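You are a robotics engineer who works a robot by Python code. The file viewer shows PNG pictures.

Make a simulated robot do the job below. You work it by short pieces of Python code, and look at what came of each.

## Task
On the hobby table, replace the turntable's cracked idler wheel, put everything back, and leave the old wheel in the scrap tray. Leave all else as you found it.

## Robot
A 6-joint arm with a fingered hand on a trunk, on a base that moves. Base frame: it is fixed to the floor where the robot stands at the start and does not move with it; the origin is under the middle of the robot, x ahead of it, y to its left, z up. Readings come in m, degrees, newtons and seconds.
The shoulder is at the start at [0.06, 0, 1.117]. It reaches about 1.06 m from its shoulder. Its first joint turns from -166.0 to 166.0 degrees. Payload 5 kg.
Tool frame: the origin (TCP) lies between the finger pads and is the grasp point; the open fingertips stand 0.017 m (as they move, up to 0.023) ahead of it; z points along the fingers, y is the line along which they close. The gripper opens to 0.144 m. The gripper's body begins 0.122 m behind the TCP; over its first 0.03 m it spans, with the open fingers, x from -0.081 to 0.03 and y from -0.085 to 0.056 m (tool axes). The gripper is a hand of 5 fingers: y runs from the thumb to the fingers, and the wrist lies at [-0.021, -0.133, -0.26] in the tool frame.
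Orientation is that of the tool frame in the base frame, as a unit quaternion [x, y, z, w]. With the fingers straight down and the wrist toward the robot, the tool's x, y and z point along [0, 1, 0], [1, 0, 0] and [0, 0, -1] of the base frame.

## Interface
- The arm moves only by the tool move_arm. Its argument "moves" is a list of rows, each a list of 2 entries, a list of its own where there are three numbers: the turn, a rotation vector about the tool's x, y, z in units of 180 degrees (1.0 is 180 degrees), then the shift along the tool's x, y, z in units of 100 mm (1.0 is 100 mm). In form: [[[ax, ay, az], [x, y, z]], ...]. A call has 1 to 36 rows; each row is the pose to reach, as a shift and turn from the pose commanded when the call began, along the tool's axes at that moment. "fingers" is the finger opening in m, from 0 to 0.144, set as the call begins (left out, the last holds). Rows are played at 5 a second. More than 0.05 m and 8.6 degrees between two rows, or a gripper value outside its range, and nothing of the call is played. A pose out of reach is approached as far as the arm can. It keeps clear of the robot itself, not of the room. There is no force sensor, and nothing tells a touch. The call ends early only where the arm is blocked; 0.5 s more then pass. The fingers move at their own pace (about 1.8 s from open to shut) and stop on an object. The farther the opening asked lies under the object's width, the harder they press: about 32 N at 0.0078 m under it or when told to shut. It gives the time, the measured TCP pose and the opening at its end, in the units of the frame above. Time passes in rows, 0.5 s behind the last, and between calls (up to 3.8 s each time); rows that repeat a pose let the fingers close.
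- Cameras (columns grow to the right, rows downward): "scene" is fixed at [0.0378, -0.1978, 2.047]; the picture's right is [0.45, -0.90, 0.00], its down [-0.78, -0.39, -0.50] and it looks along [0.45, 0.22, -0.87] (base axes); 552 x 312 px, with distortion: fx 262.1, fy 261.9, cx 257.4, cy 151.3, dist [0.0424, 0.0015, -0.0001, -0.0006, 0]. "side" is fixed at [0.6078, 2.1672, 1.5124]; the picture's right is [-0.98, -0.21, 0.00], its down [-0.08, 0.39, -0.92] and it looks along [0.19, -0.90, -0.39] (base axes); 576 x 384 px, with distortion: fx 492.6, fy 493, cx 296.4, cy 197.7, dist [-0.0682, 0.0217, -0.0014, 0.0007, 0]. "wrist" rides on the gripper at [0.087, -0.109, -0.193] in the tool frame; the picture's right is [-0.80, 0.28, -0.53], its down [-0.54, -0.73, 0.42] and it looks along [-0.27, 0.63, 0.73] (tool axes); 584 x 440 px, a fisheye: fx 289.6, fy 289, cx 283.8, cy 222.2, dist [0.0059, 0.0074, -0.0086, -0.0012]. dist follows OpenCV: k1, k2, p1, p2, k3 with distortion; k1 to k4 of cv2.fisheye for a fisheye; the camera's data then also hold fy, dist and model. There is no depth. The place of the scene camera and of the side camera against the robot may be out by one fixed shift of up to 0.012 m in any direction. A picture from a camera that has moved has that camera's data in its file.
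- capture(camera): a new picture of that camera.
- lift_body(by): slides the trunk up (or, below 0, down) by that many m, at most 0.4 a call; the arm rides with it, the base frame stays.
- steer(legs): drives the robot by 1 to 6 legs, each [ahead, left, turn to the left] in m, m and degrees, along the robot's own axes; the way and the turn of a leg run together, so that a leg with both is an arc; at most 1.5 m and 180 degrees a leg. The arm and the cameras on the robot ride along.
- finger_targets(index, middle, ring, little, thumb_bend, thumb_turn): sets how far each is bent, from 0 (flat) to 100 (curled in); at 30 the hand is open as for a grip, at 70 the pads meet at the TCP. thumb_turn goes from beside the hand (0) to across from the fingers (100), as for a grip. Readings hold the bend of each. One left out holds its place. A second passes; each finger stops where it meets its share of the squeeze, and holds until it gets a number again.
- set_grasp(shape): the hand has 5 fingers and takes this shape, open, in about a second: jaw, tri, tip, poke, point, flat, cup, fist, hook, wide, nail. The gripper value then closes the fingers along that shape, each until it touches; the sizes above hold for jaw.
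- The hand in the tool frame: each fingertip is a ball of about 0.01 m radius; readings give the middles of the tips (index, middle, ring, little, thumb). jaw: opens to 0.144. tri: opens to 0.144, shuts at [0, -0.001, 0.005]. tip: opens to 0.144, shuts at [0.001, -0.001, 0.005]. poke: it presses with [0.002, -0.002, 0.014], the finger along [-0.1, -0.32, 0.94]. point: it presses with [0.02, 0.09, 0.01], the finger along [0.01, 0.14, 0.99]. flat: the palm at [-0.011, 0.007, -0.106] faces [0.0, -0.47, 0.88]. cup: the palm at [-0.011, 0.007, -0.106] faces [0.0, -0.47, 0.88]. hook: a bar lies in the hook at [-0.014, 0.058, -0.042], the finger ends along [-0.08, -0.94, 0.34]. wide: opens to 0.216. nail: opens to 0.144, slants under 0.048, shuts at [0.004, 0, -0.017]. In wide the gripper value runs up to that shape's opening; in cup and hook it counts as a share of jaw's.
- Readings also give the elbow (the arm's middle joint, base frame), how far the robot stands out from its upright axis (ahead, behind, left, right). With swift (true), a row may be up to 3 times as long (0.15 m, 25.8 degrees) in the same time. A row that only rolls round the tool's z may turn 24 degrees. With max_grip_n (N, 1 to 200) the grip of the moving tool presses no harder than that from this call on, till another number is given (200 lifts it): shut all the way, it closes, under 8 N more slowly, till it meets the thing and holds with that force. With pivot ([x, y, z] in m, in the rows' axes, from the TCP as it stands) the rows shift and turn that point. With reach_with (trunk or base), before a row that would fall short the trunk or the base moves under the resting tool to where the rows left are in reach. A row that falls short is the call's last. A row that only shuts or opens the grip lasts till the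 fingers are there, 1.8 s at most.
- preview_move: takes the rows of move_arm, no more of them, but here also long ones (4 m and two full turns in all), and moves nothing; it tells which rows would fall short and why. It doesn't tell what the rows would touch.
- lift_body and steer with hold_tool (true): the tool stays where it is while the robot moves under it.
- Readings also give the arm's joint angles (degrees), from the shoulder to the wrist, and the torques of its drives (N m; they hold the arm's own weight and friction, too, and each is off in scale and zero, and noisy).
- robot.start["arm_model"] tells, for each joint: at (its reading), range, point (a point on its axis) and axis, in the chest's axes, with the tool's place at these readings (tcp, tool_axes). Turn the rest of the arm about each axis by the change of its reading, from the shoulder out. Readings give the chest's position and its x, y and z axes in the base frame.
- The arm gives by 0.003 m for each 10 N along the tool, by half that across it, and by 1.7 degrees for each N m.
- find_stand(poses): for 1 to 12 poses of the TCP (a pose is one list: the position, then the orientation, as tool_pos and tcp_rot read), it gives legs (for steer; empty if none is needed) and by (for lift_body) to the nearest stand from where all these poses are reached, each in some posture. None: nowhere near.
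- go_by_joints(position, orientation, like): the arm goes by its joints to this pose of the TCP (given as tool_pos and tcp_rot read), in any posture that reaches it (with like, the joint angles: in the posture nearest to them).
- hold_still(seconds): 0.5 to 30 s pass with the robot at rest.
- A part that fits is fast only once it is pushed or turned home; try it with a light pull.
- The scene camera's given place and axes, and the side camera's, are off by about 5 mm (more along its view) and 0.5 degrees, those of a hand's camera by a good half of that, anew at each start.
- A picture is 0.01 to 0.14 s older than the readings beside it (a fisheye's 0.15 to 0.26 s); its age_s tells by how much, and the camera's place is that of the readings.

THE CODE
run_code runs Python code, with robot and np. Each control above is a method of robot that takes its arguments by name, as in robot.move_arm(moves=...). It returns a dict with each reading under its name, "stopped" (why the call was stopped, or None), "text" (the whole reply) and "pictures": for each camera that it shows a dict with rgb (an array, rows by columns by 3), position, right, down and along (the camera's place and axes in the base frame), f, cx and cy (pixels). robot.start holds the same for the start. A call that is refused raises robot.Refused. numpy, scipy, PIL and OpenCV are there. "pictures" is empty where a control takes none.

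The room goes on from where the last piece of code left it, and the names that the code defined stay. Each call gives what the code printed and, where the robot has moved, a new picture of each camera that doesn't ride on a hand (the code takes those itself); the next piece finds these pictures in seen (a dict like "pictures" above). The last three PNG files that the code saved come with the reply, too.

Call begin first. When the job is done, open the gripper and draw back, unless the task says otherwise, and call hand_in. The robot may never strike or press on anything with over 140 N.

Request:
begin()

```text
The code runs in /workdir/runs/start0.
time_s: 0.0
tool_pos: [0.401, 0.3171, 1.046]
tcp_rot: [0.707, 0.707, 0.002, -0.001]
width: 0.1437
shape: jaw
bend: [30.0, 30.0, 30.0, 30.0, 30.0, 97.0]
fingertips: [[0.0092, 0.0809, 0.0045], [-0.0161, 0.0828, 0.0066], [-0.0389, 0.0835, 0.0005], [-0.061, 0.0789, -0.0261], [-0.0003, -0.0824, 0.0027]]
joint angles: [-58.2, -8.3, 0.0, 128.0, -59.7, 56.1, 70.4]
joint torques: [-0.55, -9.61, -0.74, -16.63, -2.6, -1.01, -0.04]
elbow: [0.0538, -0.0098, 1.4731]
trunk travel left (down, up): [-0.526, 0.064]
robot x, y, heading: [0.0031, 0.0023, -0.2]
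stands out: [0.508, 0.319, 0.421, 0.322]
chest position: [0.0119, -0.0114, 1.1195]
chest axes: [[0.9999, 0.0001, -0.0119], [0.0, 0.9999, 0.0107], [0.0119, -0.0107, 0.9999]]
at 0 s; pictures: scene, side
```

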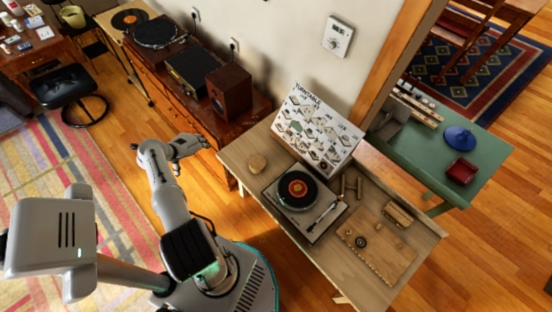

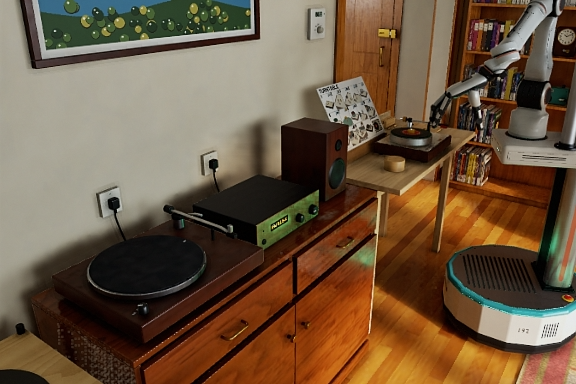

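```python
import numpy as np, cv2
from PIL import Image
print(robot.start.keys())
for k,v in robot.start.items():
    if k not in('pictures','text'): print(k,v)
for c,p in robot.start['pictures'].items():
    print(c,{k:v for k,v in p.items() if k!='rgb'})
p=robot.start['pictures']['scene']['rgb']
Image.fromarray(p[60:312,200:520]).resize((1280,1008),Image.LANCZOS).save('a.png')
w=robot.capture(camera='wrist')
print(w['text'])
Image.fromarray(w['pictures']['wrist']['rgb']).save('w.png')
```

```text
dict_keys(['stopped', 'text', 'time_s', 'tool_pos', 'tcp_rot', 'width', 'shape', 'bend', 'fingertips', 'joint angles', 'joint torques', 'elbow', 'trunk travel left (down, up)', 'robot x, y, heading', 'stands out', 'chest position', 'chest axes', 'pictures', 'arm_model'])
stopped None
time_s 0.0
tool_pos [0.401, 0.3171, 1.046]
tcp_rot [0.707, 0.707, 0.002, -0.001]
width 0.1437
shape jaw
bend [30.0, 30.0, 30.0, 30.0, 30.0, 97.0]
fingertips [[0.0092, 0.0809, 0.0045], [-0.0161, 0.0828, 0.0066], [-0.0389, 0.0835, 0.0005], [-0.061, 0.0789, -0.0261], [-0.0003, -0.0824, 0.0027]]
joint angles [-58.2, -8.3, 0.0, 128.0, -59.7, 56.1, 70.4]
joint torques [-0.55, -9.61, -0.74, -16.63, -2.6, -1.01, -0.04]
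elbow [0.0538, -0.0098, 1.4731]
trunk travel left (down, up) [-0.526, 0.064]
robot x, y, heading [0.0031, 0.0023, -0.2]
stands out [0.508, 0.319, 0.421, 0.322]
chest position [0.0119, -0.0114, 1.1195]
chest axes [[0.9999, 0.0001, -0.0119], [0.0, 0.9999, 0.0107], [0.0119, -0.0107, 0.9999]]
arm_model {'at': [-58.21, -8.31, 0.0, 128.04, -59.71, 56.13, 70.42], 'range': [[-164.0, 164.0], [-84.0, 118.0], [0.0, 0.0], [2.0, 147.0], [-164.0, 164.0], [-164.0, 164.0], [-172.0, 172.0]], 'point': [[0.0488, 0.0101, -0.1728], [0.0468, 0.012, -0.0012], [0.0374, 0.0001, 0.1038], [0.036, 0.0053, 0.3545], [0.1067, 0.1184, 0.323], [0.236, 0.3228, 0.1839], [0.2795, 0.3218, 0.1291]], 'axis': [[0.0119, -0.0107, -0.9999], [-0.8499, 0.5268, -0.0157], [0.0, 0.0, 0.0], [-0.8499, 0.5268, -0.0157], [0.4634, 0.7327, -0.4984], [-0.3271, 0.2743, -0.9043], [0.6225, -0.0141, -0.7825]], 'slides': [False, False, False, False, False, False, False], 'tcp': [0.376, 0.3395, -0.0731], 'tool_axes': [[0.0004, 0.9998, -0.0177], [0.9997, 0.0001, 0.0261], [0.0261, -0.0177, -0.9995]]}
scene {'position': array([ 0.0378, -0.1978,  2.047 ]), 'right': array([ 0.4459, -0.8951,  0.    ]), 'down': array([-0.7758, -0.3865, -0.4987]), 'along': array([ 0.4463,  0.2224, -0.8668]), 'f': 262.1, 'cx': 257.4, 'cy': 151.3, 'fy': 261.9, 'dist': array([ 0.0424,  0.0015, -0.0001, -0.0006,  0.    ]), 'model': 'radial', 'age_s': 0.107}
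wrist {'position': array([0.2913, 0.403 , 1.2391]), 'right': array([ 0.2814, -0.7983,  0.5324]), 'down': array([-0.7246, -0.5405, -0.4275]), 'along': array([ 0.629 , -0.2655, -0.7306]), 'f': 289.6, 'cx': 283.8, 'cy': 222.2, 'fy': 289.0, 'dist': array([ 0.0059,  0.0074, -0.0086, -0.0012]), 'model': 'fisheye', 'age_s': 0.225}
side {'position': array([0.6078, 2.1672, 1.5124]), 'right': array([-0.9783, -0.2074,  0.    ]), 'down': array([-0.0819,  0.3863, -0.9187]), 'along': array([ 0.1905, -0.8988, -0.3949]), 'f': 492.6, 'cx': 296.4, 'cy': 197.7, 'fy': 493.0, 'dist': array([-0.0682,  0.0217, -0.0014,  0.0007,  0.    ]), 'model': 'radial', 'age_s': 0.108}
taken
at 0 s; pictures: a.png, w.png
```

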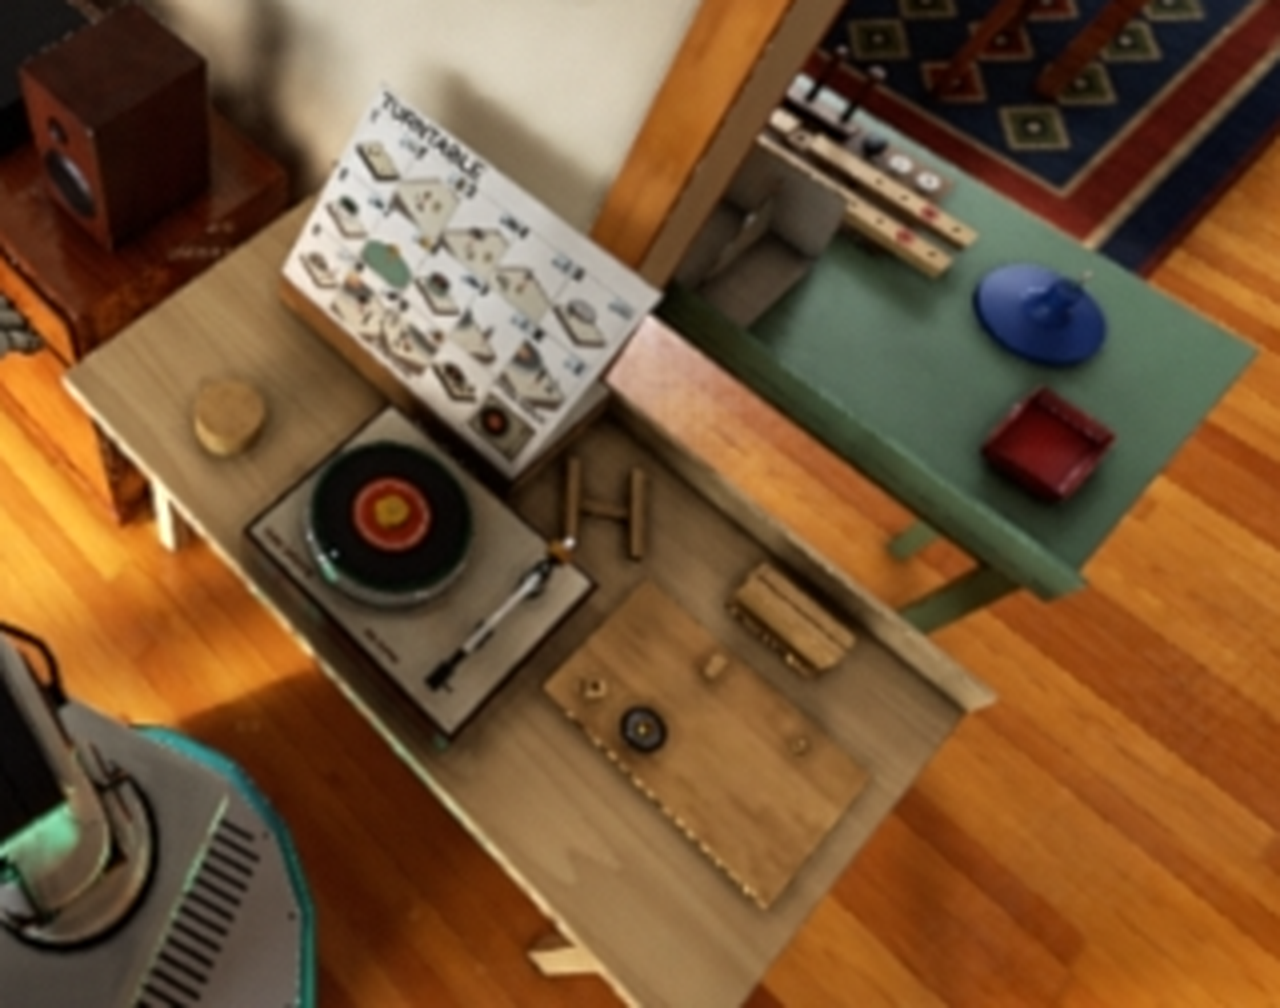

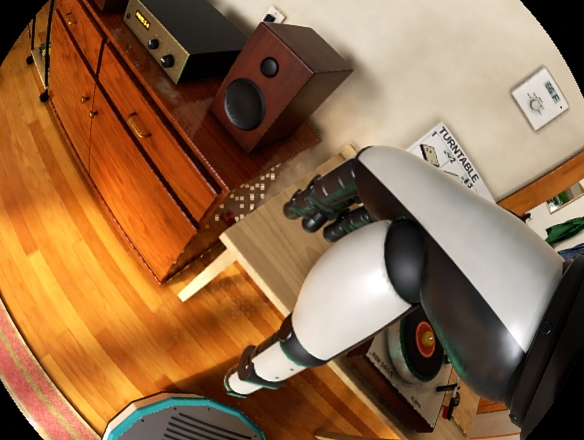

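```python
from scipy.spatial.transform import Rotation as Rot, Slerp
np.set_printoptions(precision=4,suppress=True,linewidth=160)
def Kmat(p): return np.array([[p['f'],0,p['cx']],[0,p.get('fy',p['f']),p['cy']],[0,0,1.]])
def Rc(p): return np.array([p['right'],p['down'],p['along']]).T
def ray(p,uv):
    pt=np.array(uv,float).reshape(-1,1,2)
    if p['model']=='fisheye': n=cv2.fisheye.undistortPoints(pt,Kmat(p),np.array(p['dist'],float))
    else: n=cv2.undistortPoints(pt,Kmat(p),np.array(p['dist'],float))
    d=np.c_[n.reshape(-1,2),np.ones(len(n))]@Rc(p).T
    d/=np.linalg.norm(d,axis=1)[:,None]
    return d[0] if np.ndim(uv)==1 else d
def proj(p,X):
    Xc=(np.array(X,float).reshape(-1,3)-p['position'])@Rc(p)
    if p['model']=='fisheye':
        r=np.hypot(Xc[:,0],Xc[:,1]); th=np.arctan2(r,Xc[:,2]); k=p['dist']
        td=th*(1+k[0]*th**2+k[1]*th**4+k[2]*th**6+k[3]*th**8)
        s=td/np.maximum(r,1e-9)
        uv=np.c_[p['cx']+p['f']*Xc[:,0]*s,p['cy']+p['fy']*Xc[:,1]*s]
    else:
        uv=cv2.projectPoints(Xc,np.zeros(3),np.zeros(3),Kmat(p),np.array(p['dist'],float))[0].reshape(-1,2)
    return uv[0] if np.ndim(X)==1 else uv
def onz(p,uv,z):
    d=ray(p,uv); o=np.array(p['position'])
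    if d.ndim==1: return o+d*(z-o[2])/d[2]
    return o+d*((z-o[2])/d[:,2])[:,None]
def tri(obs):
    A=np.zeros((3,3));b=np.zeros(3)
    for p,uv in obs:
        d=ray(p,uv);M=np.eye(3)-np.outer(d,d);A+=M;b+=M@p['position']
    X=np.linalg.solve(A,b)
    return X,[np.round(proj(p,X)-uv,1) for p,uv in obs]
S0=robot.start['pictures']['scene'];D0=robot.start['pictures']['side'];W0=robot.start['pictures']['wrist']
Image.fromarray(D0['rgb'][50:250,290:530]).resize((1200,1000),Image.LANCZOS).save('a.png')
print(tri([(S0,(298,188.2)),(D0,(410,126))]))
print('card TL',tri([(S0,(296,81)),(D0,(317,89))]))
print('card TR',tri([(S0,(365,134)),(D0,(362,76))]))
print('puck',tri([(S0,(257,163)),(D0,(394,158))]))
print('table corner',tri([(S0,(216,154.5)),(D0,(401,191))]))
```

```text
(array([ 0.5436, -0.1627,  0.9028]), [array([ 1. , -1.7]), array([1.7, 0.9])])
card TL (array([0.9643, 0.0524, 1.1032]), [array([ 0. , -0.1]), array([0.1, 0.1])])
card TR (array([ 0.8039, -0.3303,  1.1045]), [array([-0.1,  0.2]), array([-0.1, -0.1])])
puck (array([0.6092, 0.0863, 0.8229]), [array([ 0.5, -0.8]), array([1.1, 0.6])])
table corner (array([0.5748, 0.3272, 0.77  ]), [array([ 0.1, -0.1]), array([0.2, 0.1])])
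at 0 s; pictures: a.png
```

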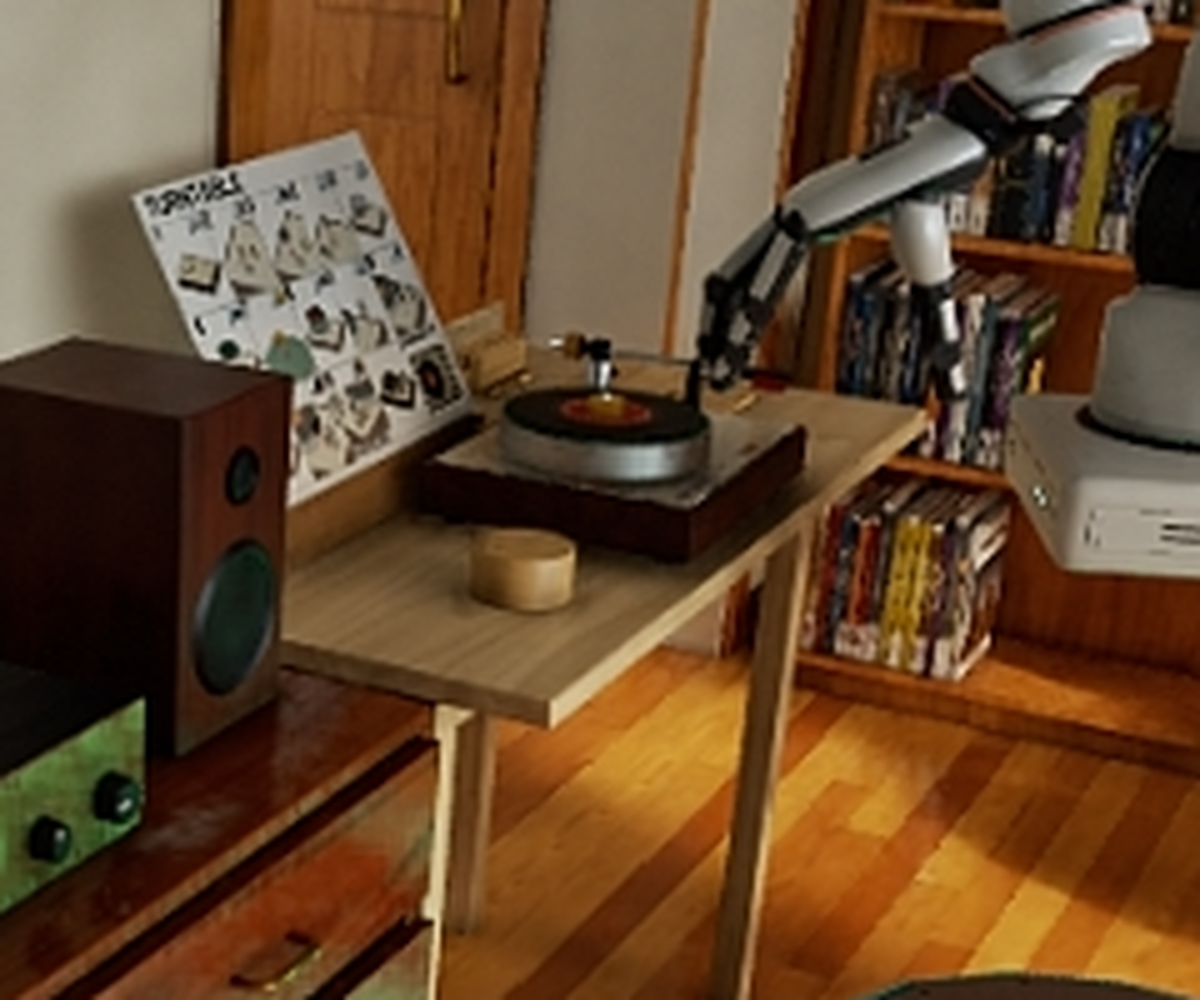

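```python
def ortho(p,z,x0,x1,y0,y1,res=0.001,grid=0.1,interp=cv2.INTER_CUBIC):
    # picture up = +x, picture left = +y
    xs=np.arange(x1,x0,-res); ys=np.arange(y1,y0,-res)
    X,Y=np.meshgrid(xs,ys,indexing='ij')
    uv=proj(p,np.c_[X.ravel(),Y.ravel(),np.full(X.size,z)]).astype(np.float32)
    im=cv2.remap(p['rgb'],uv[:,0].reshape(X.shape),uv[:,1].reshape(X.shape),interp)
    im=np.ascontiguousarray(im)
    if grid:
        ov=im.copy()
        for x in np.arange(np.ceil(x0/grid)*grid,x1,grid):
            r=int(round((x1-x)/res)); cv2.line(ov,(0,r),(im.shape[1],r),(0,255,255),1); cv2.putText(im,'%.3f'%x,(2,r-2),0,0.4,(255,255,0),1);cv2.putText(ov,'%.3f'%x,(2,r-2),0,0.4,(255,255,0),1)
        for y in np.arange(np.ceil(y0/grid)*grid,y1,grid):
            c=int(round((y1-y)/res)); cv2.line(ov,(c,0),(c,im.shape[0]),(0,255,255),1); cv2.putText(im,'%.3f'%y,(c+2,12),0,0.4,(255,255,0),1);cv2.putText(ov,'%.3f'%y,(c+2,12),0,0.4,(255,255,0),1)
        im=cv2.addWeighted(im,0.7,ov,0.3,0)
    return im
def save(im,n): Image.fromarray(im).save(n)
save(ortho(S0,0.77,-0.1,1.5,-1.4,0.5,0.0015),'a.png')
```

```text
at 0 s; pictures: a.png
```

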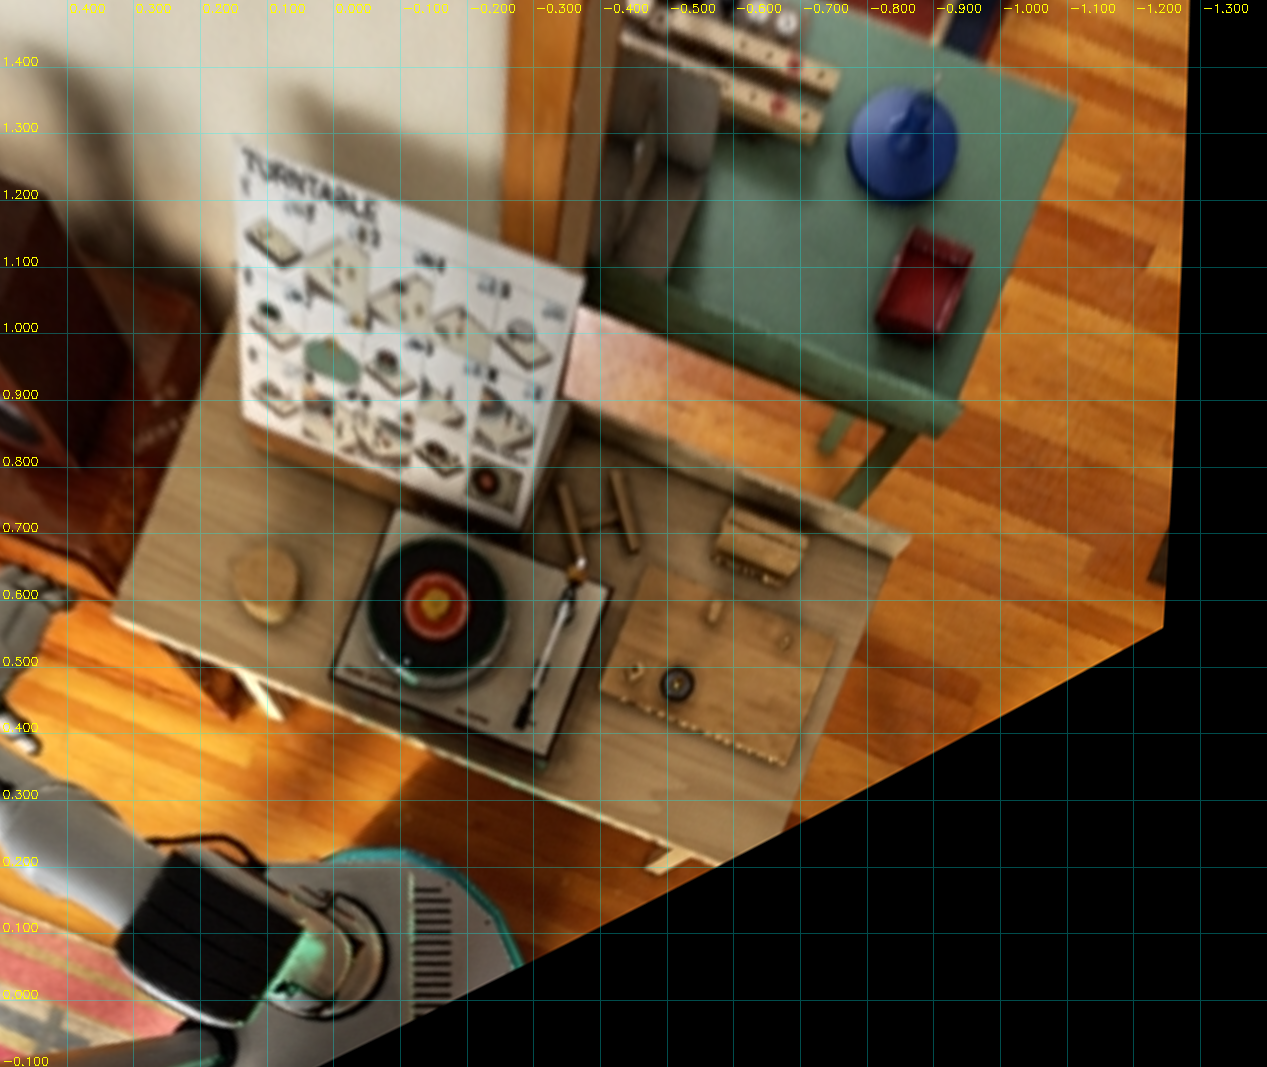

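```python
print('card BR',tri([(S0,(328.3,179.5)),(D0,(384.2,132.2))]))
st=dict(robot.start)
def upd(r):
    global st
    for k,v in r.items():
        if k!='pictures': st[k]=v
    return r
def cur(): return np.array(st['tool_pos'],float),Rot.from_quat(st['tcp_rot'])
def show(r=None):
    print('t',st['time_s'],'pos',st['tool_pos'],'q',st['tcp_rot'],'w',st['width'],'J',st['joint angles'],'stopped',st['stopped'])
def cap(name=None,cam='wrist',scale=2):
    r=robot.capture(camera=cam); p=r['pictures'][cam]
    if name: Image.fromarray(p['rgb']).resize((int(p['rgb'].shape[1]*scale),int(p['rgb'].shape[0]*scale)),Image.LANCZOS).save(name)
    return p
r=upd(robot.set_grasp(shape='fist')); print(r['text'])
p=cap('w.png')
P,R=cur()
CAMP=R.inv().apply(p['position']-P); CAMR=R.inv().as_matrix()@Rc(p)
print(CAMP,CAMR.T)
```

```text
card BR (array([ 0.6734, -0.2773,  0.8374]), [array([ 0., -0.]), array([0.1, 0. ])])
time_s: 1.6
tool_pos: [0.3997, 0.3166, 1.0469]
tcp_rot: [0.708, 0.706, 0.003, -0.001]
width: 0.0
shape: fist
bend: [97.0, 97.0, 99.0, 97.0, 87.0, 64.0]
fingertips: [[0.0082, -0.0093, -0.0765], [-0.0148, -0.0117, -0.0749], [-0.0356, -0.0137, -0.0859], [-0.0528, -0.0152, -0.0889], [0.0294, 0.0304, -0.0288]]
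joint angles: [-58.2, -8.5, 0.0, 128.1, -59.7, 56.2, 70.4]
joint torques: [-0.13, -8.99, -0.59, -16.36, -2.52, -1.09, 0.01]
elbow: [0.0538, -0.0098, 1.4731]
trunk travel left (down, up): [-0.526, 0.064]
robot x, y, heading: [0.0031, 0.0023, -0.2]
stands out: [0.46, 0.319, 0.421, 0.322]
chest position: [0.0119, -0.0114, 1.1195]
chest axes: [[0.9999, 0.0001, -0.0118], [0.0, 0.9999, 0.0108], [0.0118, -0.0108, 0.9999]]
[ 0.0881 -0.1076 -0.1928] [[-0.7946  0.2854 -0.536 ]
 [-0.5452 -0.724   0.4228]
 [-0.2674  0.6282  0.7307]]
at 2 s; pictures: scene, side, w.png
```

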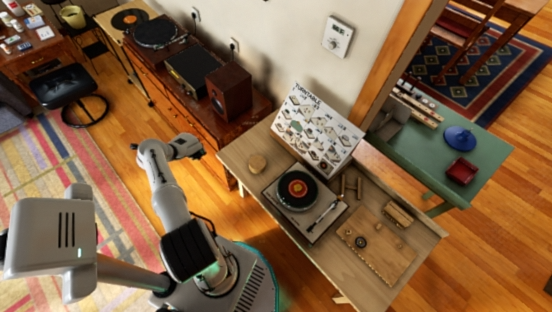

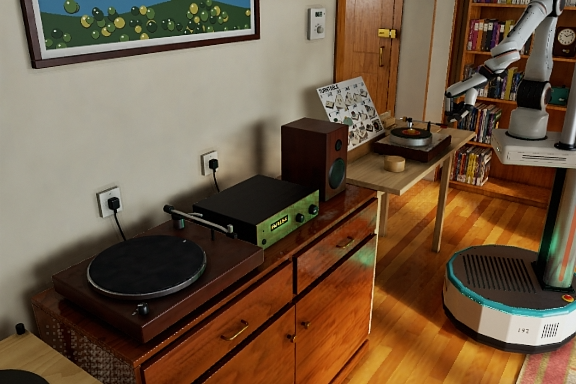

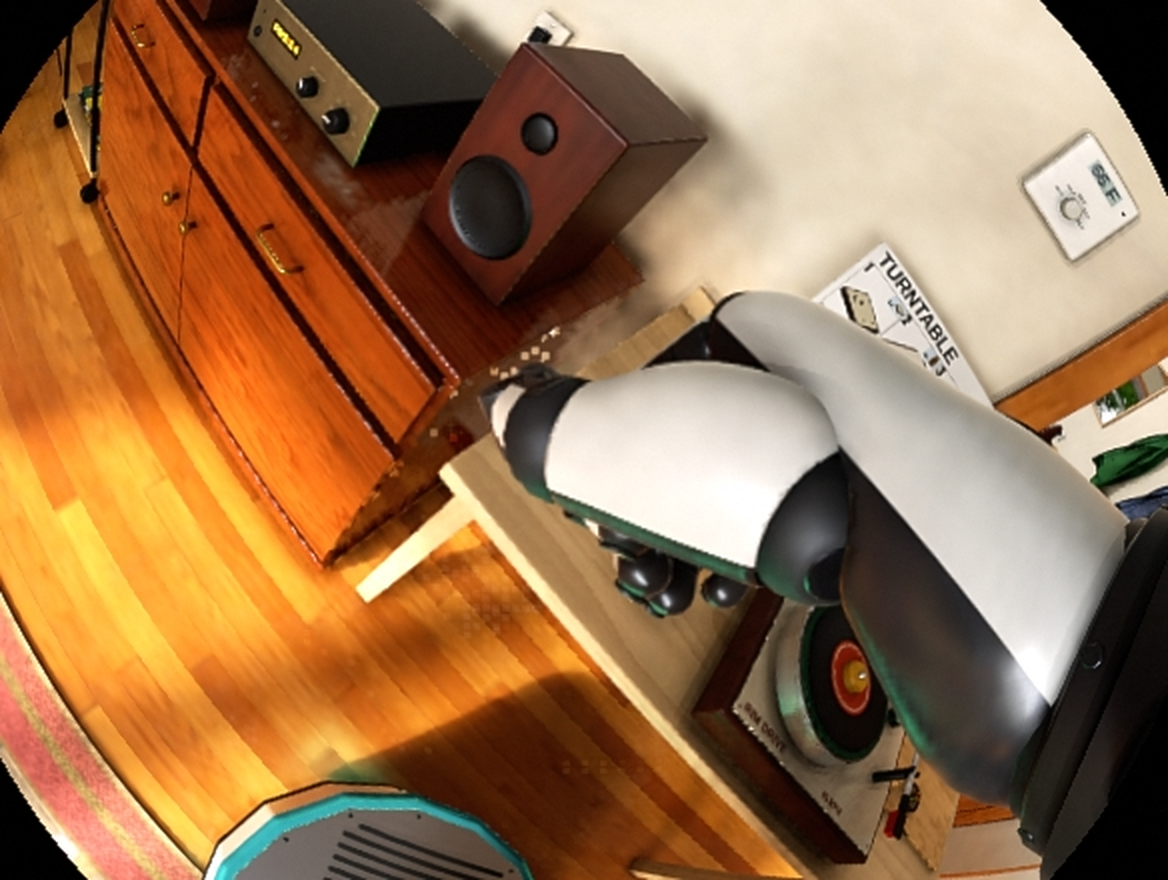

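```python
CAMP=np.array([0.087,-0.109,-0.193])
RD=Rot.from_matrix(np.array([[0,1,0],[1,0,0],[0,0,-1.]]).T)
def Rz(a): return Rot.from_euler('z',a,degrees=True)
def down(yaw,pitch=0,roll=0):
    # yaw of the tool's y about base z; pitch>0: fingers swing forward (toward +y tool)
    return Rz(yaw)*RD*Rot.from_euler('x',-pitch,degrees=True)*Rot.from_euler('y',roll,degrees=True)
def rows_for(wps,step=0.04,astep=7.5,start=None):
    P0,R0=start if start is not None else cur()
    rows=[];Pa,Ra=P0,R0
    for Pb,Rb in wps:
        Pb=np.array(Pb,float)
        n=max(1,int(np.ceil(np.linalg.norm(Pb-Pa)/step-1e-6)),int(np.ceil(np.degrees((Ra.inv()*Rb).magnitude())/astep-1e-6)))
        rv=(Ra.inv()*Rb).as_rotvec()
        for i in range(1,n+1):
            Pi=Pa+(Pb-Pa)*i/n; Ri=Ra*Rot.from_rotvec(rv*i/n)
            rows.append((Pi,Ri))
        Pa,Ra=Pb,Rb
    return rows
def rel(rows,P0,R0): return [[list(map(float,(R0.inv()*R).as_rotvec()/np.pi)),list(map(float,R0.inv().apply(P-P0)*10))] for P,R in rows]
CMD=[None]
def base_pose():
    P,R=cur()
    if CMD[0] is not None:
        return CMD[0]
    return P,R
def path(wps,step=0.04,astep=7.5,quiet=False,hold=0,**kw):
    P0,R0=base_pose()
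    rows=rows_for(wps,step,astep,(P0,R0))
    rows+= [rows[-1]]*hold
    while rows:
        ch,rows=rows[:36],rows[36:]
        r=upd(robot.move_arm(moves=rel(ch,P0,R0),**kw))
        P0,R0=ch[-1]; CMD[0]=(P0,R0)
        if r['stopped']:
            CMD[0]=None; print('STOPPED',r['text']); break
    P,R=cur()
    if not quiet: print('t %.0f'%st['time_s'],'pos',P,'err mm',np.round((P-P0)*1000,1),'deg',np.round(np.degrees((R*R0.inv()).as_rotvec()),2),'w',st['width'],'J',st['joint angles'])
    return r
def goto(P,R=None,**kw):
    if R is None: R=base_pose()[1]
    return path([(P,R)],**kw)
def prev(wps):
    P0,R0=base_pose()
    rows=rows_for(wps,0.1,20,(P0,R0))
    r=robot.preview_move(moves=rel(rows,P0,R0)); print(r['text']); return r
def lookpose(T,C,px,Rpref):
    pc=dict(p); d=cv2.fisheye.undistortPoints(np.array(px,float).reshape(1,1,2),Kmat(W0),W0['dist']).ravel()
    dt=CAMR@np.r_[d,1]; dt/=np.linalg.norm(dt)
    a=Rpref.apply(dt); b=np.array(T,float)-C; b/=np.linalg.norm(b)
    ax=np.cross(a,b); ang=np.arctan2(np.linalg.norm(ax),a@b)
    R=Rot.from_rotvec(ax/np.linalg.norm(ax)*ang)*Rpref
    return np.array(C)-R.apply(CAMP),R
TL=np.array([0.9643,0.0524,1.1032]);TR=np.array([0.8039,-0.3303,1.1045]);BR=np.array([0.6734,-0.2773,0.8374])
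ce=(TL+BR)/2; n=np.cross(BR-TR,TR-TL); n/=np.linalg.norm(n); print(n)
P,R=lookpose(ce,ce+n*0.36+[0,0,0.06],(210,120),down(-37,10))
print(P,R.as_matrix().T)
prev([(P,R)])
```

```text
[-0.8152  0.3433  0.4664]
[ 0.5832 -0.127   1.0131] [[ 0.5547  0.8317  0.0228]
 [ 0.828  -0.5545  0.0835]
 [ 0.0821 -0.0275 -0.9962]]
every row is in reach
fingertips at the last pose, as now bent (base frame): [[0.574, -0.111, 1.088], [0.56, -0.128, 1.086], [0.545, -0.145, 1.096], [0.535, -0.157, 1.098], [0.622, -0.116, 1.043]]
at 2 s; pictures: scene, side
```

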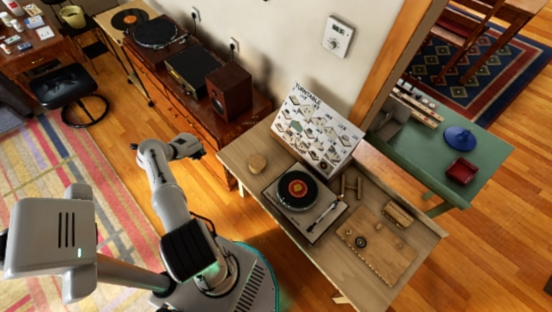

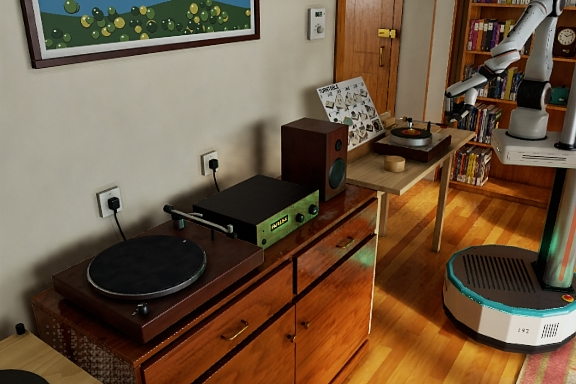

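```python
goto(P,R)
p1=cap('w.png')
def rect(p,O,U,V,res=0.0003,interp=cv2.INTER_LANCZOS4):
    nu=int(np.linalg.norm(U)/res);nv=int(np.linalg.norm(V)/res)
    a,b=np.meshgrid(np.arange(nu)/nu,np.arange(nv)/nv)
    X=O+a.ravel()[:,None]*U+b.ravel()[:,None]*V
    uv=proj(p,X).astype(np.float32)
    return cv2.remap(p['rgb'],uv[:,0].reshape(a.shape),uv[:,1].reshape(a.shape),interp)
U=TR-TL;V=BR-TR
save(rect(p1,TL-0.05*U-0.05*V,U*1.1,V*1.1),'a.png')
```

```text
t 6 pos [ 0.5829 -0.1248  1.0137] err mm [-0.3  2.2  0.6] deg [ 0.06 -0.25  0.12] w 0.0 J [7.6, -4.5, 0.0, 130.3, -56.7, 24.9, 62.5]
at 5 s; pictures: scene, side, w.png, a.png
```

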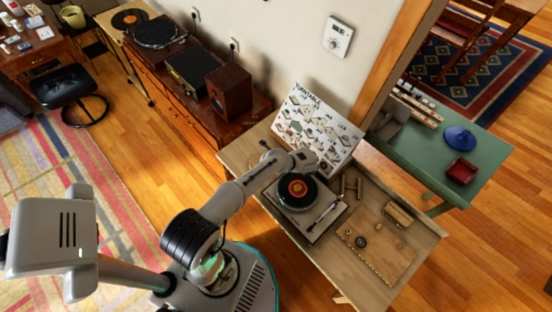

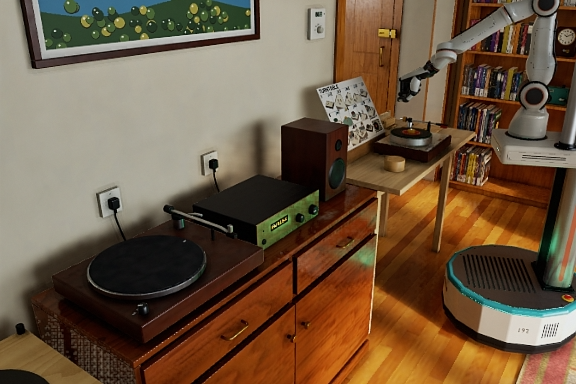

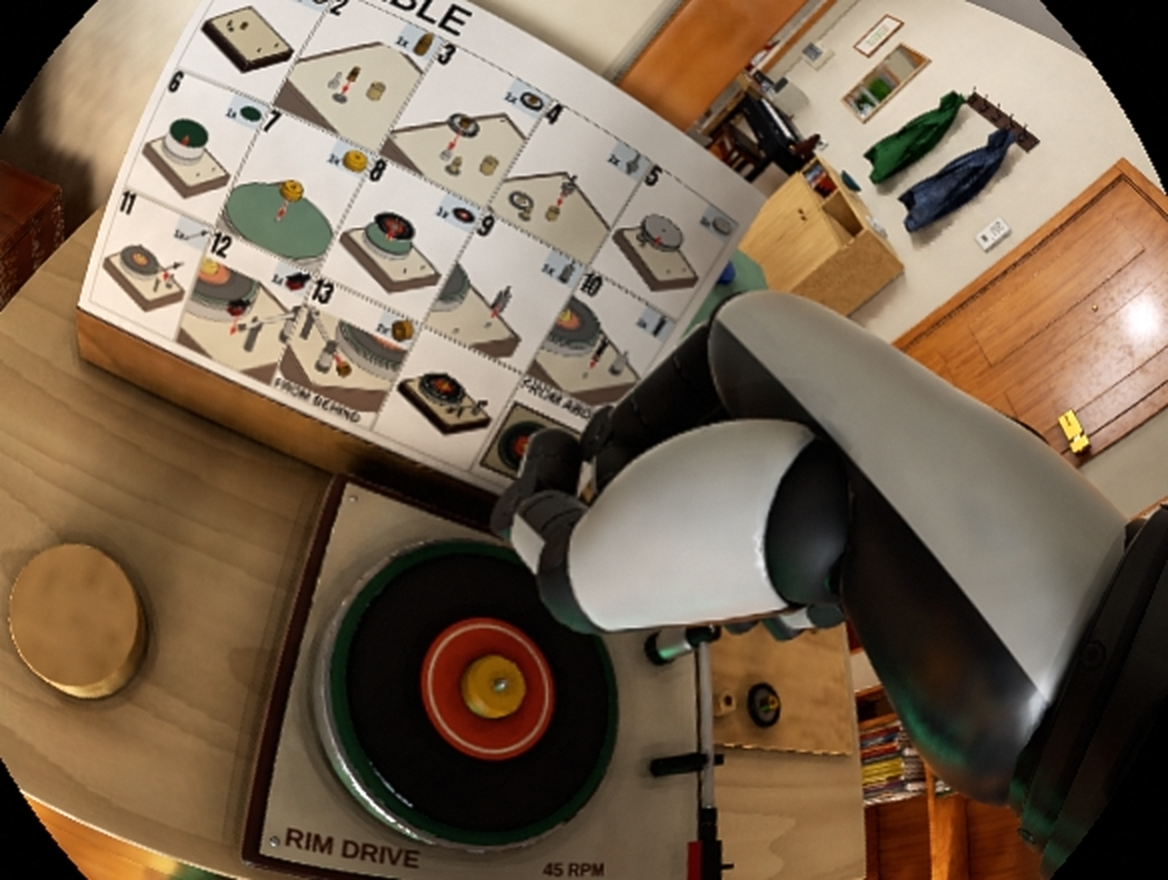

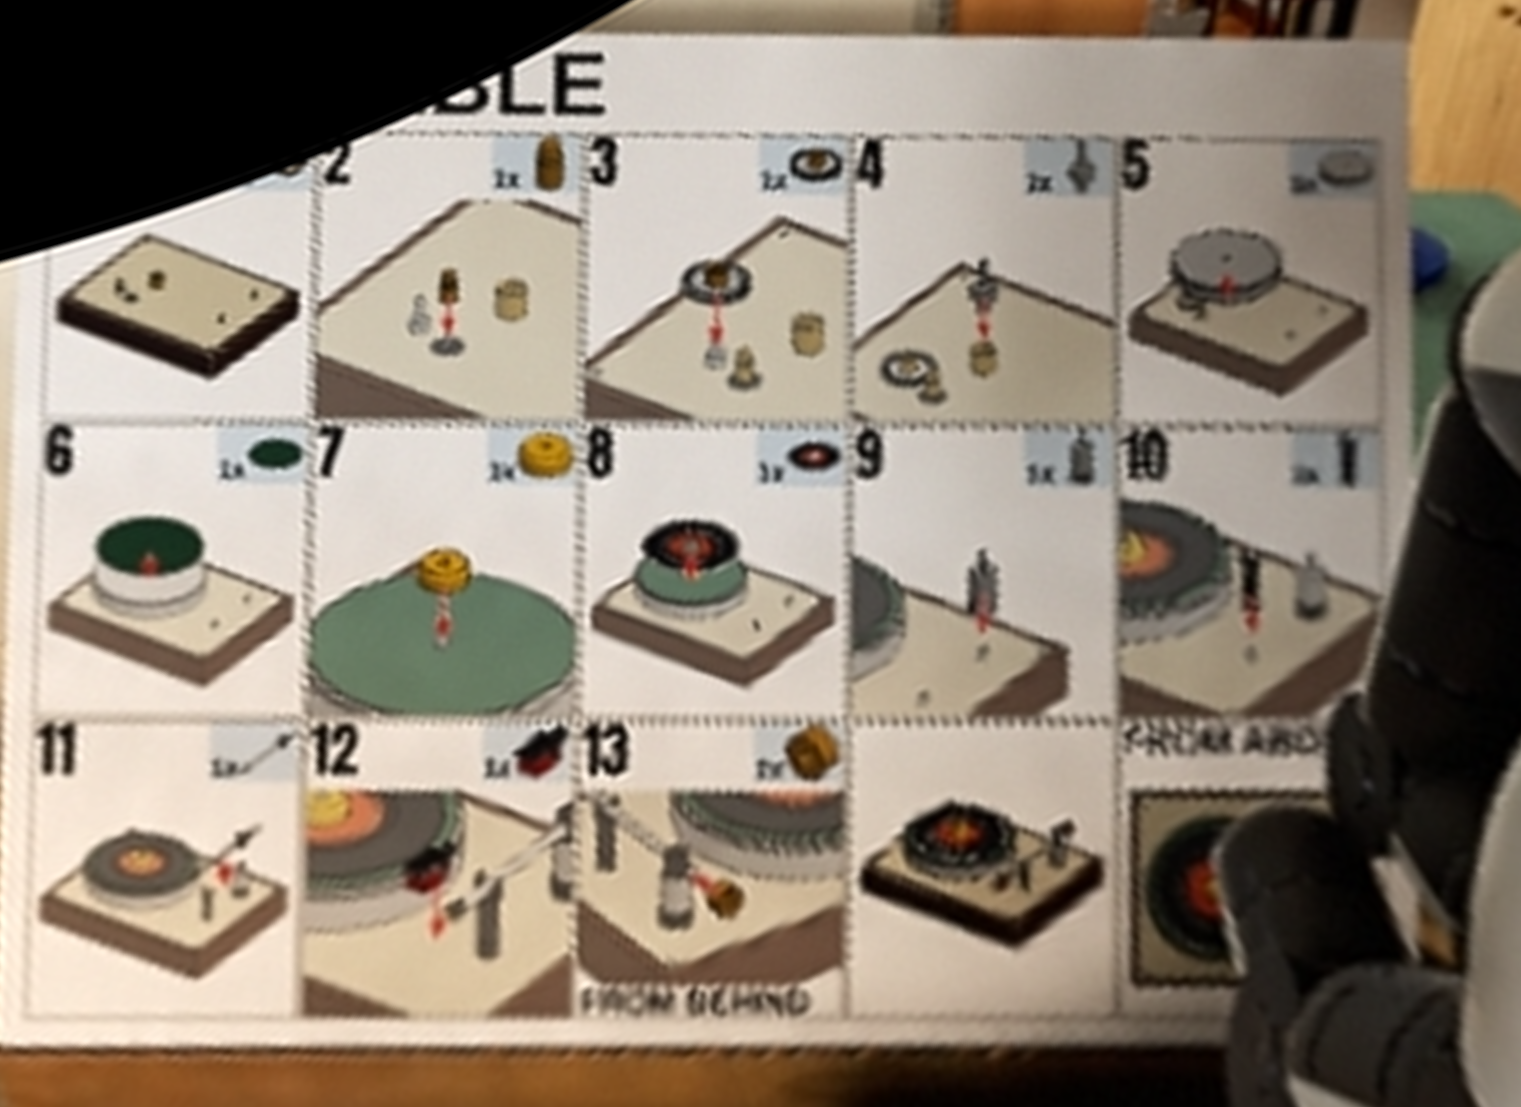

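```python
def sheetpt(a,b): return TL+a*U+b*V
T=sheetpt(0.36,0.25)
P,R=lookpose(T,T+n*0.22+[0,0,0.04],(215,130),down(-37,25))
print(P,R.as_matrix().T)
tips=np.array([[0.03,0.058,-0.017],[0.04,0.058,-0.017],[-0.082,0.058,-0.017],[-0.082,-0.074,-0.017],[0.04,-0.074,-0.017]])
print((R.apply(tips)+P-TL)@n,(R.apply(tips)+P)[:,2])
```

```text
[ 0.76   -0.1345  0.9968] [[ 0.5143  0.8575  0.0128]
 [ 0.853  -0.513   0.0959]
 [ 0.0888 -0.0384 -0.9953]]
[0.0106 0.0094 0.0239 0.133  0.1185] [1.0196 1.0198 1.0182 1.0055 1.0071]
at 5 s; pictures: none, as the robot has not moved
```

```python
T=sheetpt(0.40,0.28)
P,R=lookpose(T,T+n*0.27+[0,0,0.02],(200,110),down(-37,10))
print(P,R.as_matrix().T)
cl=(R.apply(tips)+P-TL)@n; print(cl,(R.apply(tips)+P)[:,2])
if cl.min()>0.04:
    goto(P,R); p2=cap('w.png')
    save(rect(p2,TL,U*0.85,V*0.7,0.00025),'a.png')
```

```text
[ 0.7037 -0.1422  0.9992] [[ 0.5843  0.8115  0.0069]
 [ 0.8023 -0.5789  0.1456]
 [ 0.1222 -0.0795 -0.9893]]
[0.0558 0.0538 0.0776 0.1812 0.1574] [1.0247 1.0247 1.0239 1.0047 1.0055]
t 7 pos [ 0.7061 -0.1403  0.9997] err mm [2.4 1.9 0.5] deg [0.06 0.23 0.29] w 0.0 J [5.6, 14.2, 0.0, 111.4, -68.0, 27.7, 73.4]
at 7 s; pictures: scene, side, w.png, a.png
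```

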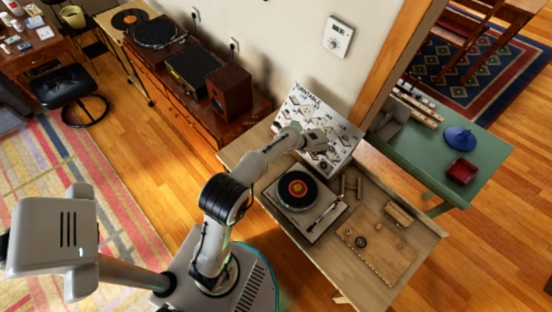

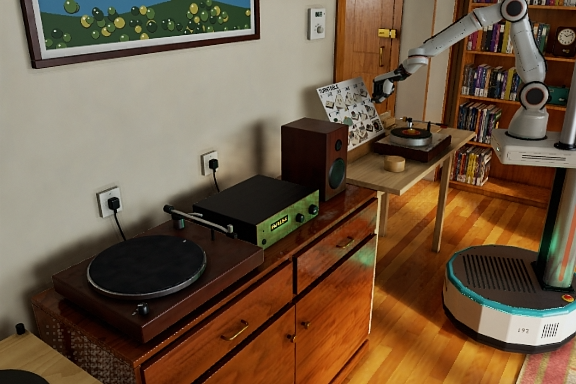

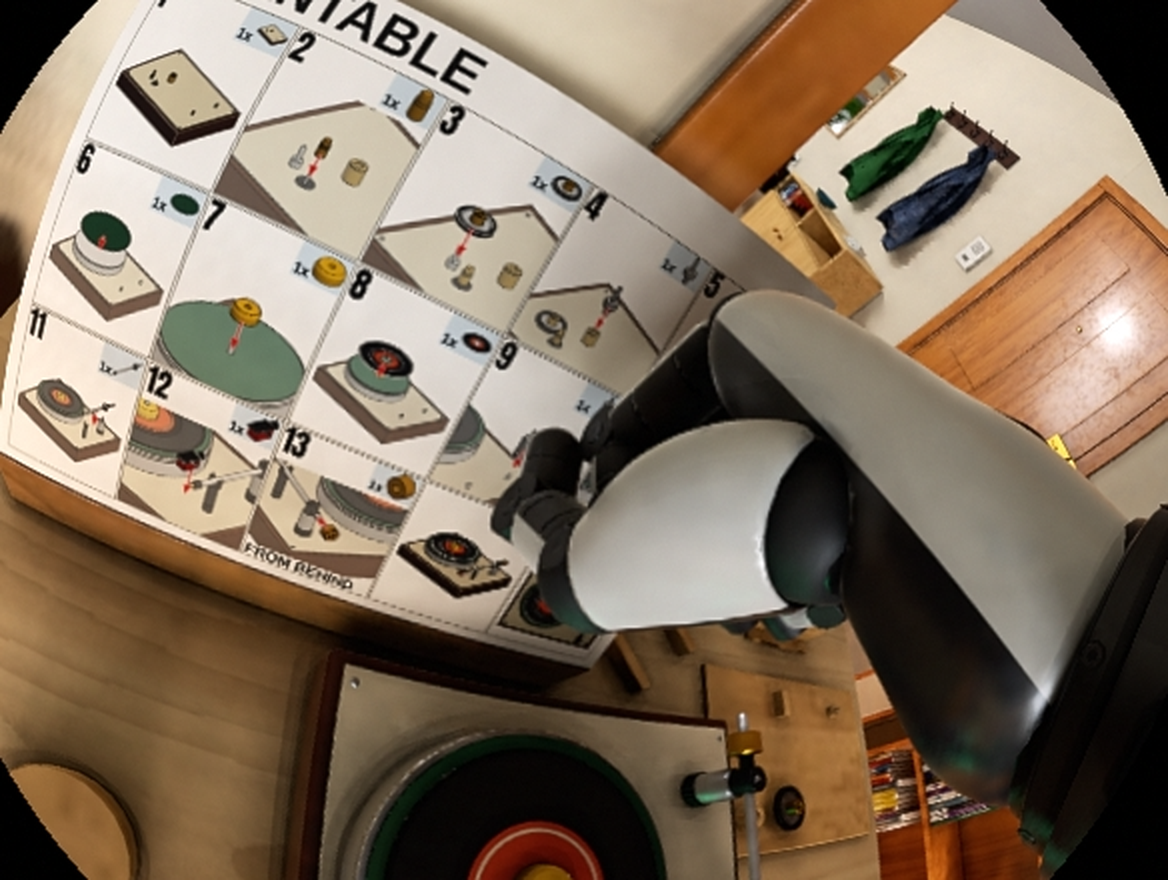

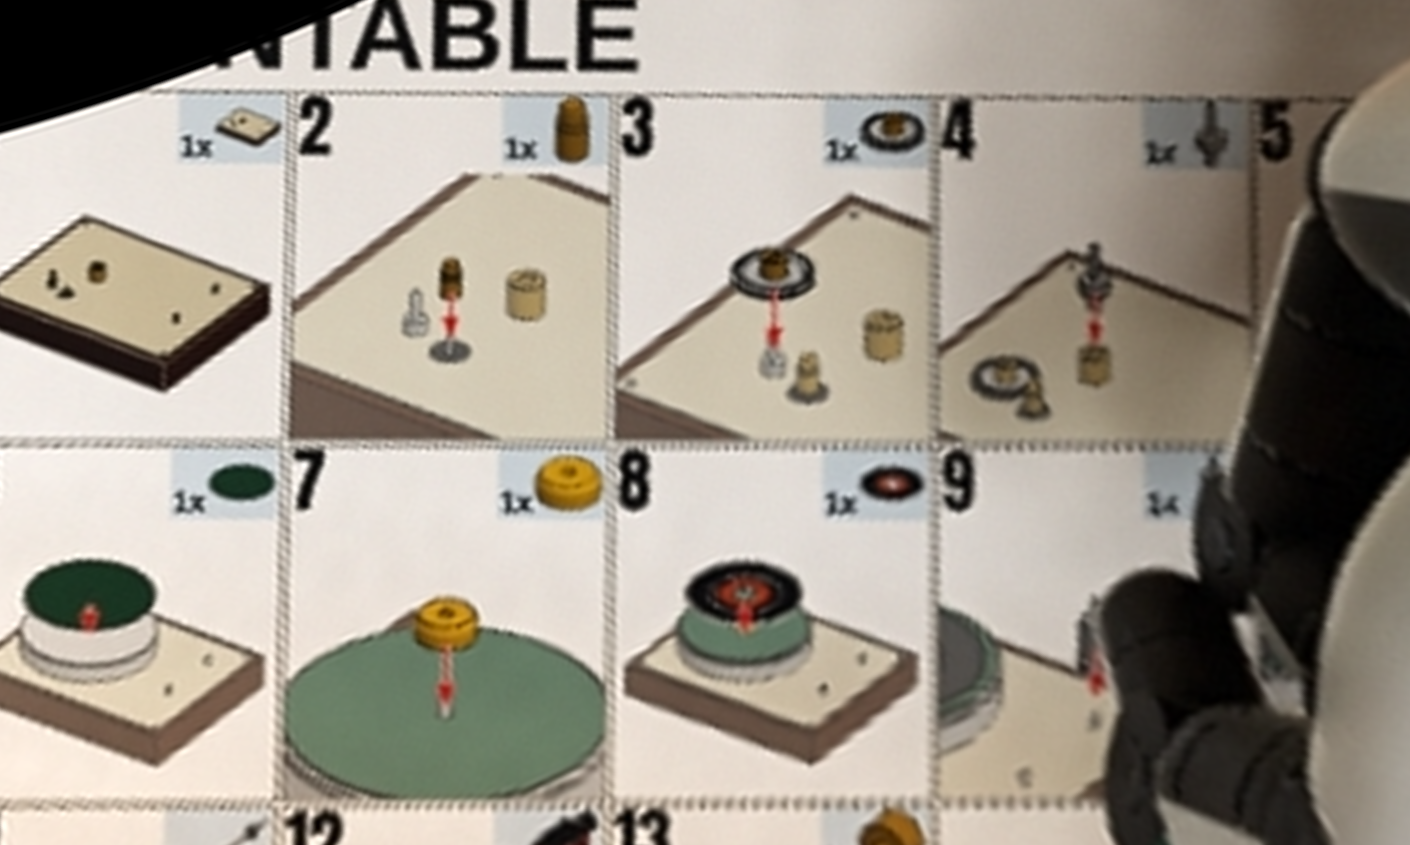

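```python
goto([0.55,-0.15,1.05],down(-37,0))
T=np.array([0.50,-0.56,0.78])
P,R=lookpose(T,np.array([0.40,-0.50,1.2]),(200,170),down(-70,-25))
print(P,R.as_matrix().T); prev([(P,R)])
```

```text
t 9 pos [ 0.5522 -0.1488  1.049 ] err mm [ 2.2  1.2 -1. ] deg [-0.15 -0.2   0.23] w 0.0 J [11.4, -9.2, 0.0, 127.4, -40.8, 35.0, 39.6]
[ 0.3419 -0.5308  0.9711] [[ 0.926   0.3651  0.0958]
 [ 0.3664 -0.8084 -0.4607]
 [-0.0908  0.4618 -0.8823]]
every row is in reach
fingertips at the last pose, as now bent (base frame): [[0.355, -0.558, 1.048], [0.334, -0.564, 1.046], [0.314, -0.572, 1.052], [0.299, -0.581, 1.056], [0.381, -0.552, 0.986]]
at 9 s; pictures: scene, side
```

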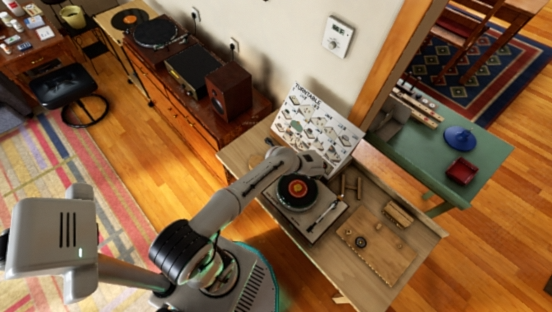

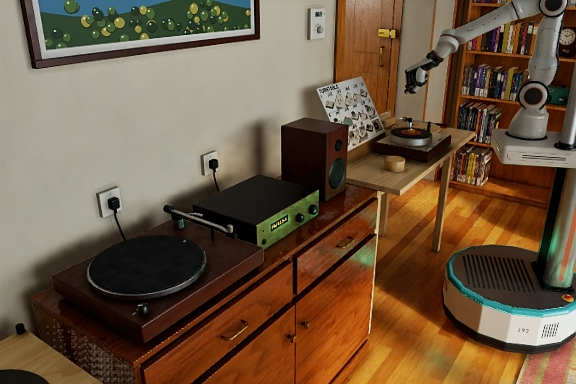

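```python
path([(np.array([0.38,-0.52,1.05]),down(-65,-10)),(P,R)],hold=2)
p3=cap('w.png')
P,R=lookpose(np.array([0.52,-0.54,0.78]),np.array([0.34,-0.52,1.06]),(200,170),down(-70,-10))
print(P,R.as_matrix().T)
```

```text
t 13 pos [ 0.3448 -0.5292  0.9704] err mm [ 2.9  1.6 -0.7] deg [-0.16 -0.21  0.38] w 0.0 J [67.2, 26.6, 0.0, 89.9, -9.5, 62.1, -19.2]
[ 0.3623 -0.5476  0.8245] [[ 0.7856  0.4825  0.3874]
 [ 0.6054 -0.7287 -0.3201]
 [ 0.1278  0.486  -0.8646]]
at 13 s; pictures: scene, side, w.png
```

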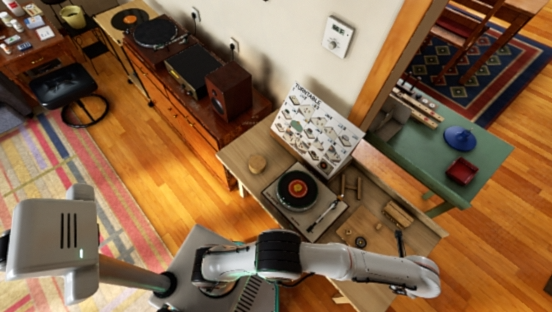

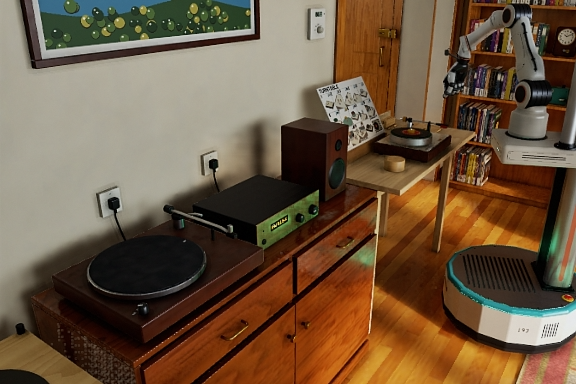

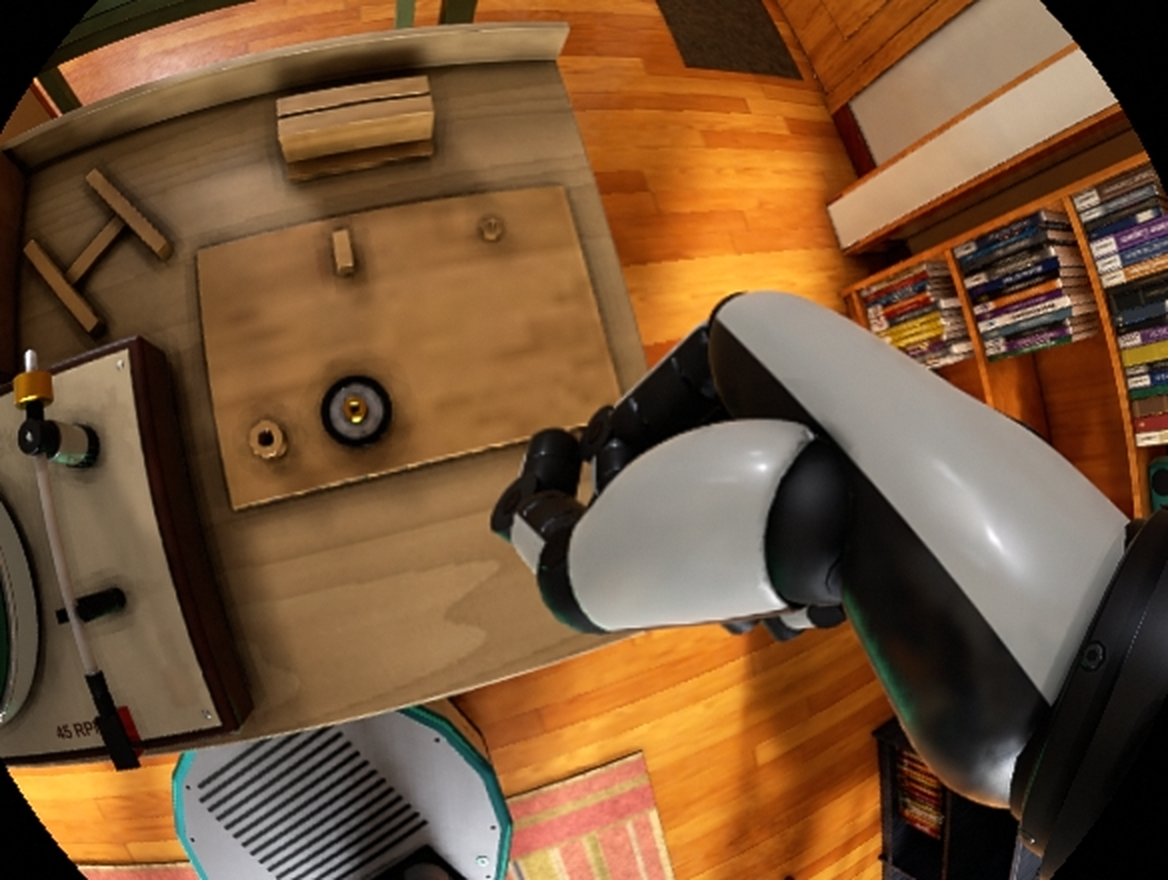

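```python
goto([0.42,-0.55,1.10],down(-60,0))
P,R=lookpose(np.array([1.1,-0.8,0.77]),np.array([0.62,-0.58,1.28]),(230,130),down(-40,0))
print(P,R.as_matrix().T); r=prev([(P,R)])
if 'every row' in r['text']:
    goto(P,R,hold=2); p4=cap('w.png')
```

```text
t 14 pos [ 0.423  -0.5471  1.0993] err mm [ 3.   2.9 -0.7] deg [-0.25  0.05  0.38] w 0.0 J [58.4, 9.3, 0.0, 99.2, -11.3, 38.6, -7.8]
[ 0.658  -0.6911  1.0728] [[ 0.5633  0.8221  0.0825]
 [ 0.8261 -0.5585 -0.0751]
 [-0.0157  0.1104 -0.9938]]
would fall short: row 3 (row 3: the arm is stretched; short by 0.074 m and 7.0 degrees; no clear posture reaches the last pose from here; it does with the base 0.0 m ahead and -0.2 to the left; it does with the tool turned by [-17.0, -25.0, -2.0] degrees about the base axes; with reach_with the robot looks for a place from which the rows are in reach)
fingertips at the last pose, as now bent (base frame): [[0.659, -0.686, 1.156], [0.645, -0.703, 1.155], [0.63, -0.719, 1.16], [0.62, -0.734, 1.165], [0.697, -0.682, 1.101]]
at 14 s; pictures: scene, side
```

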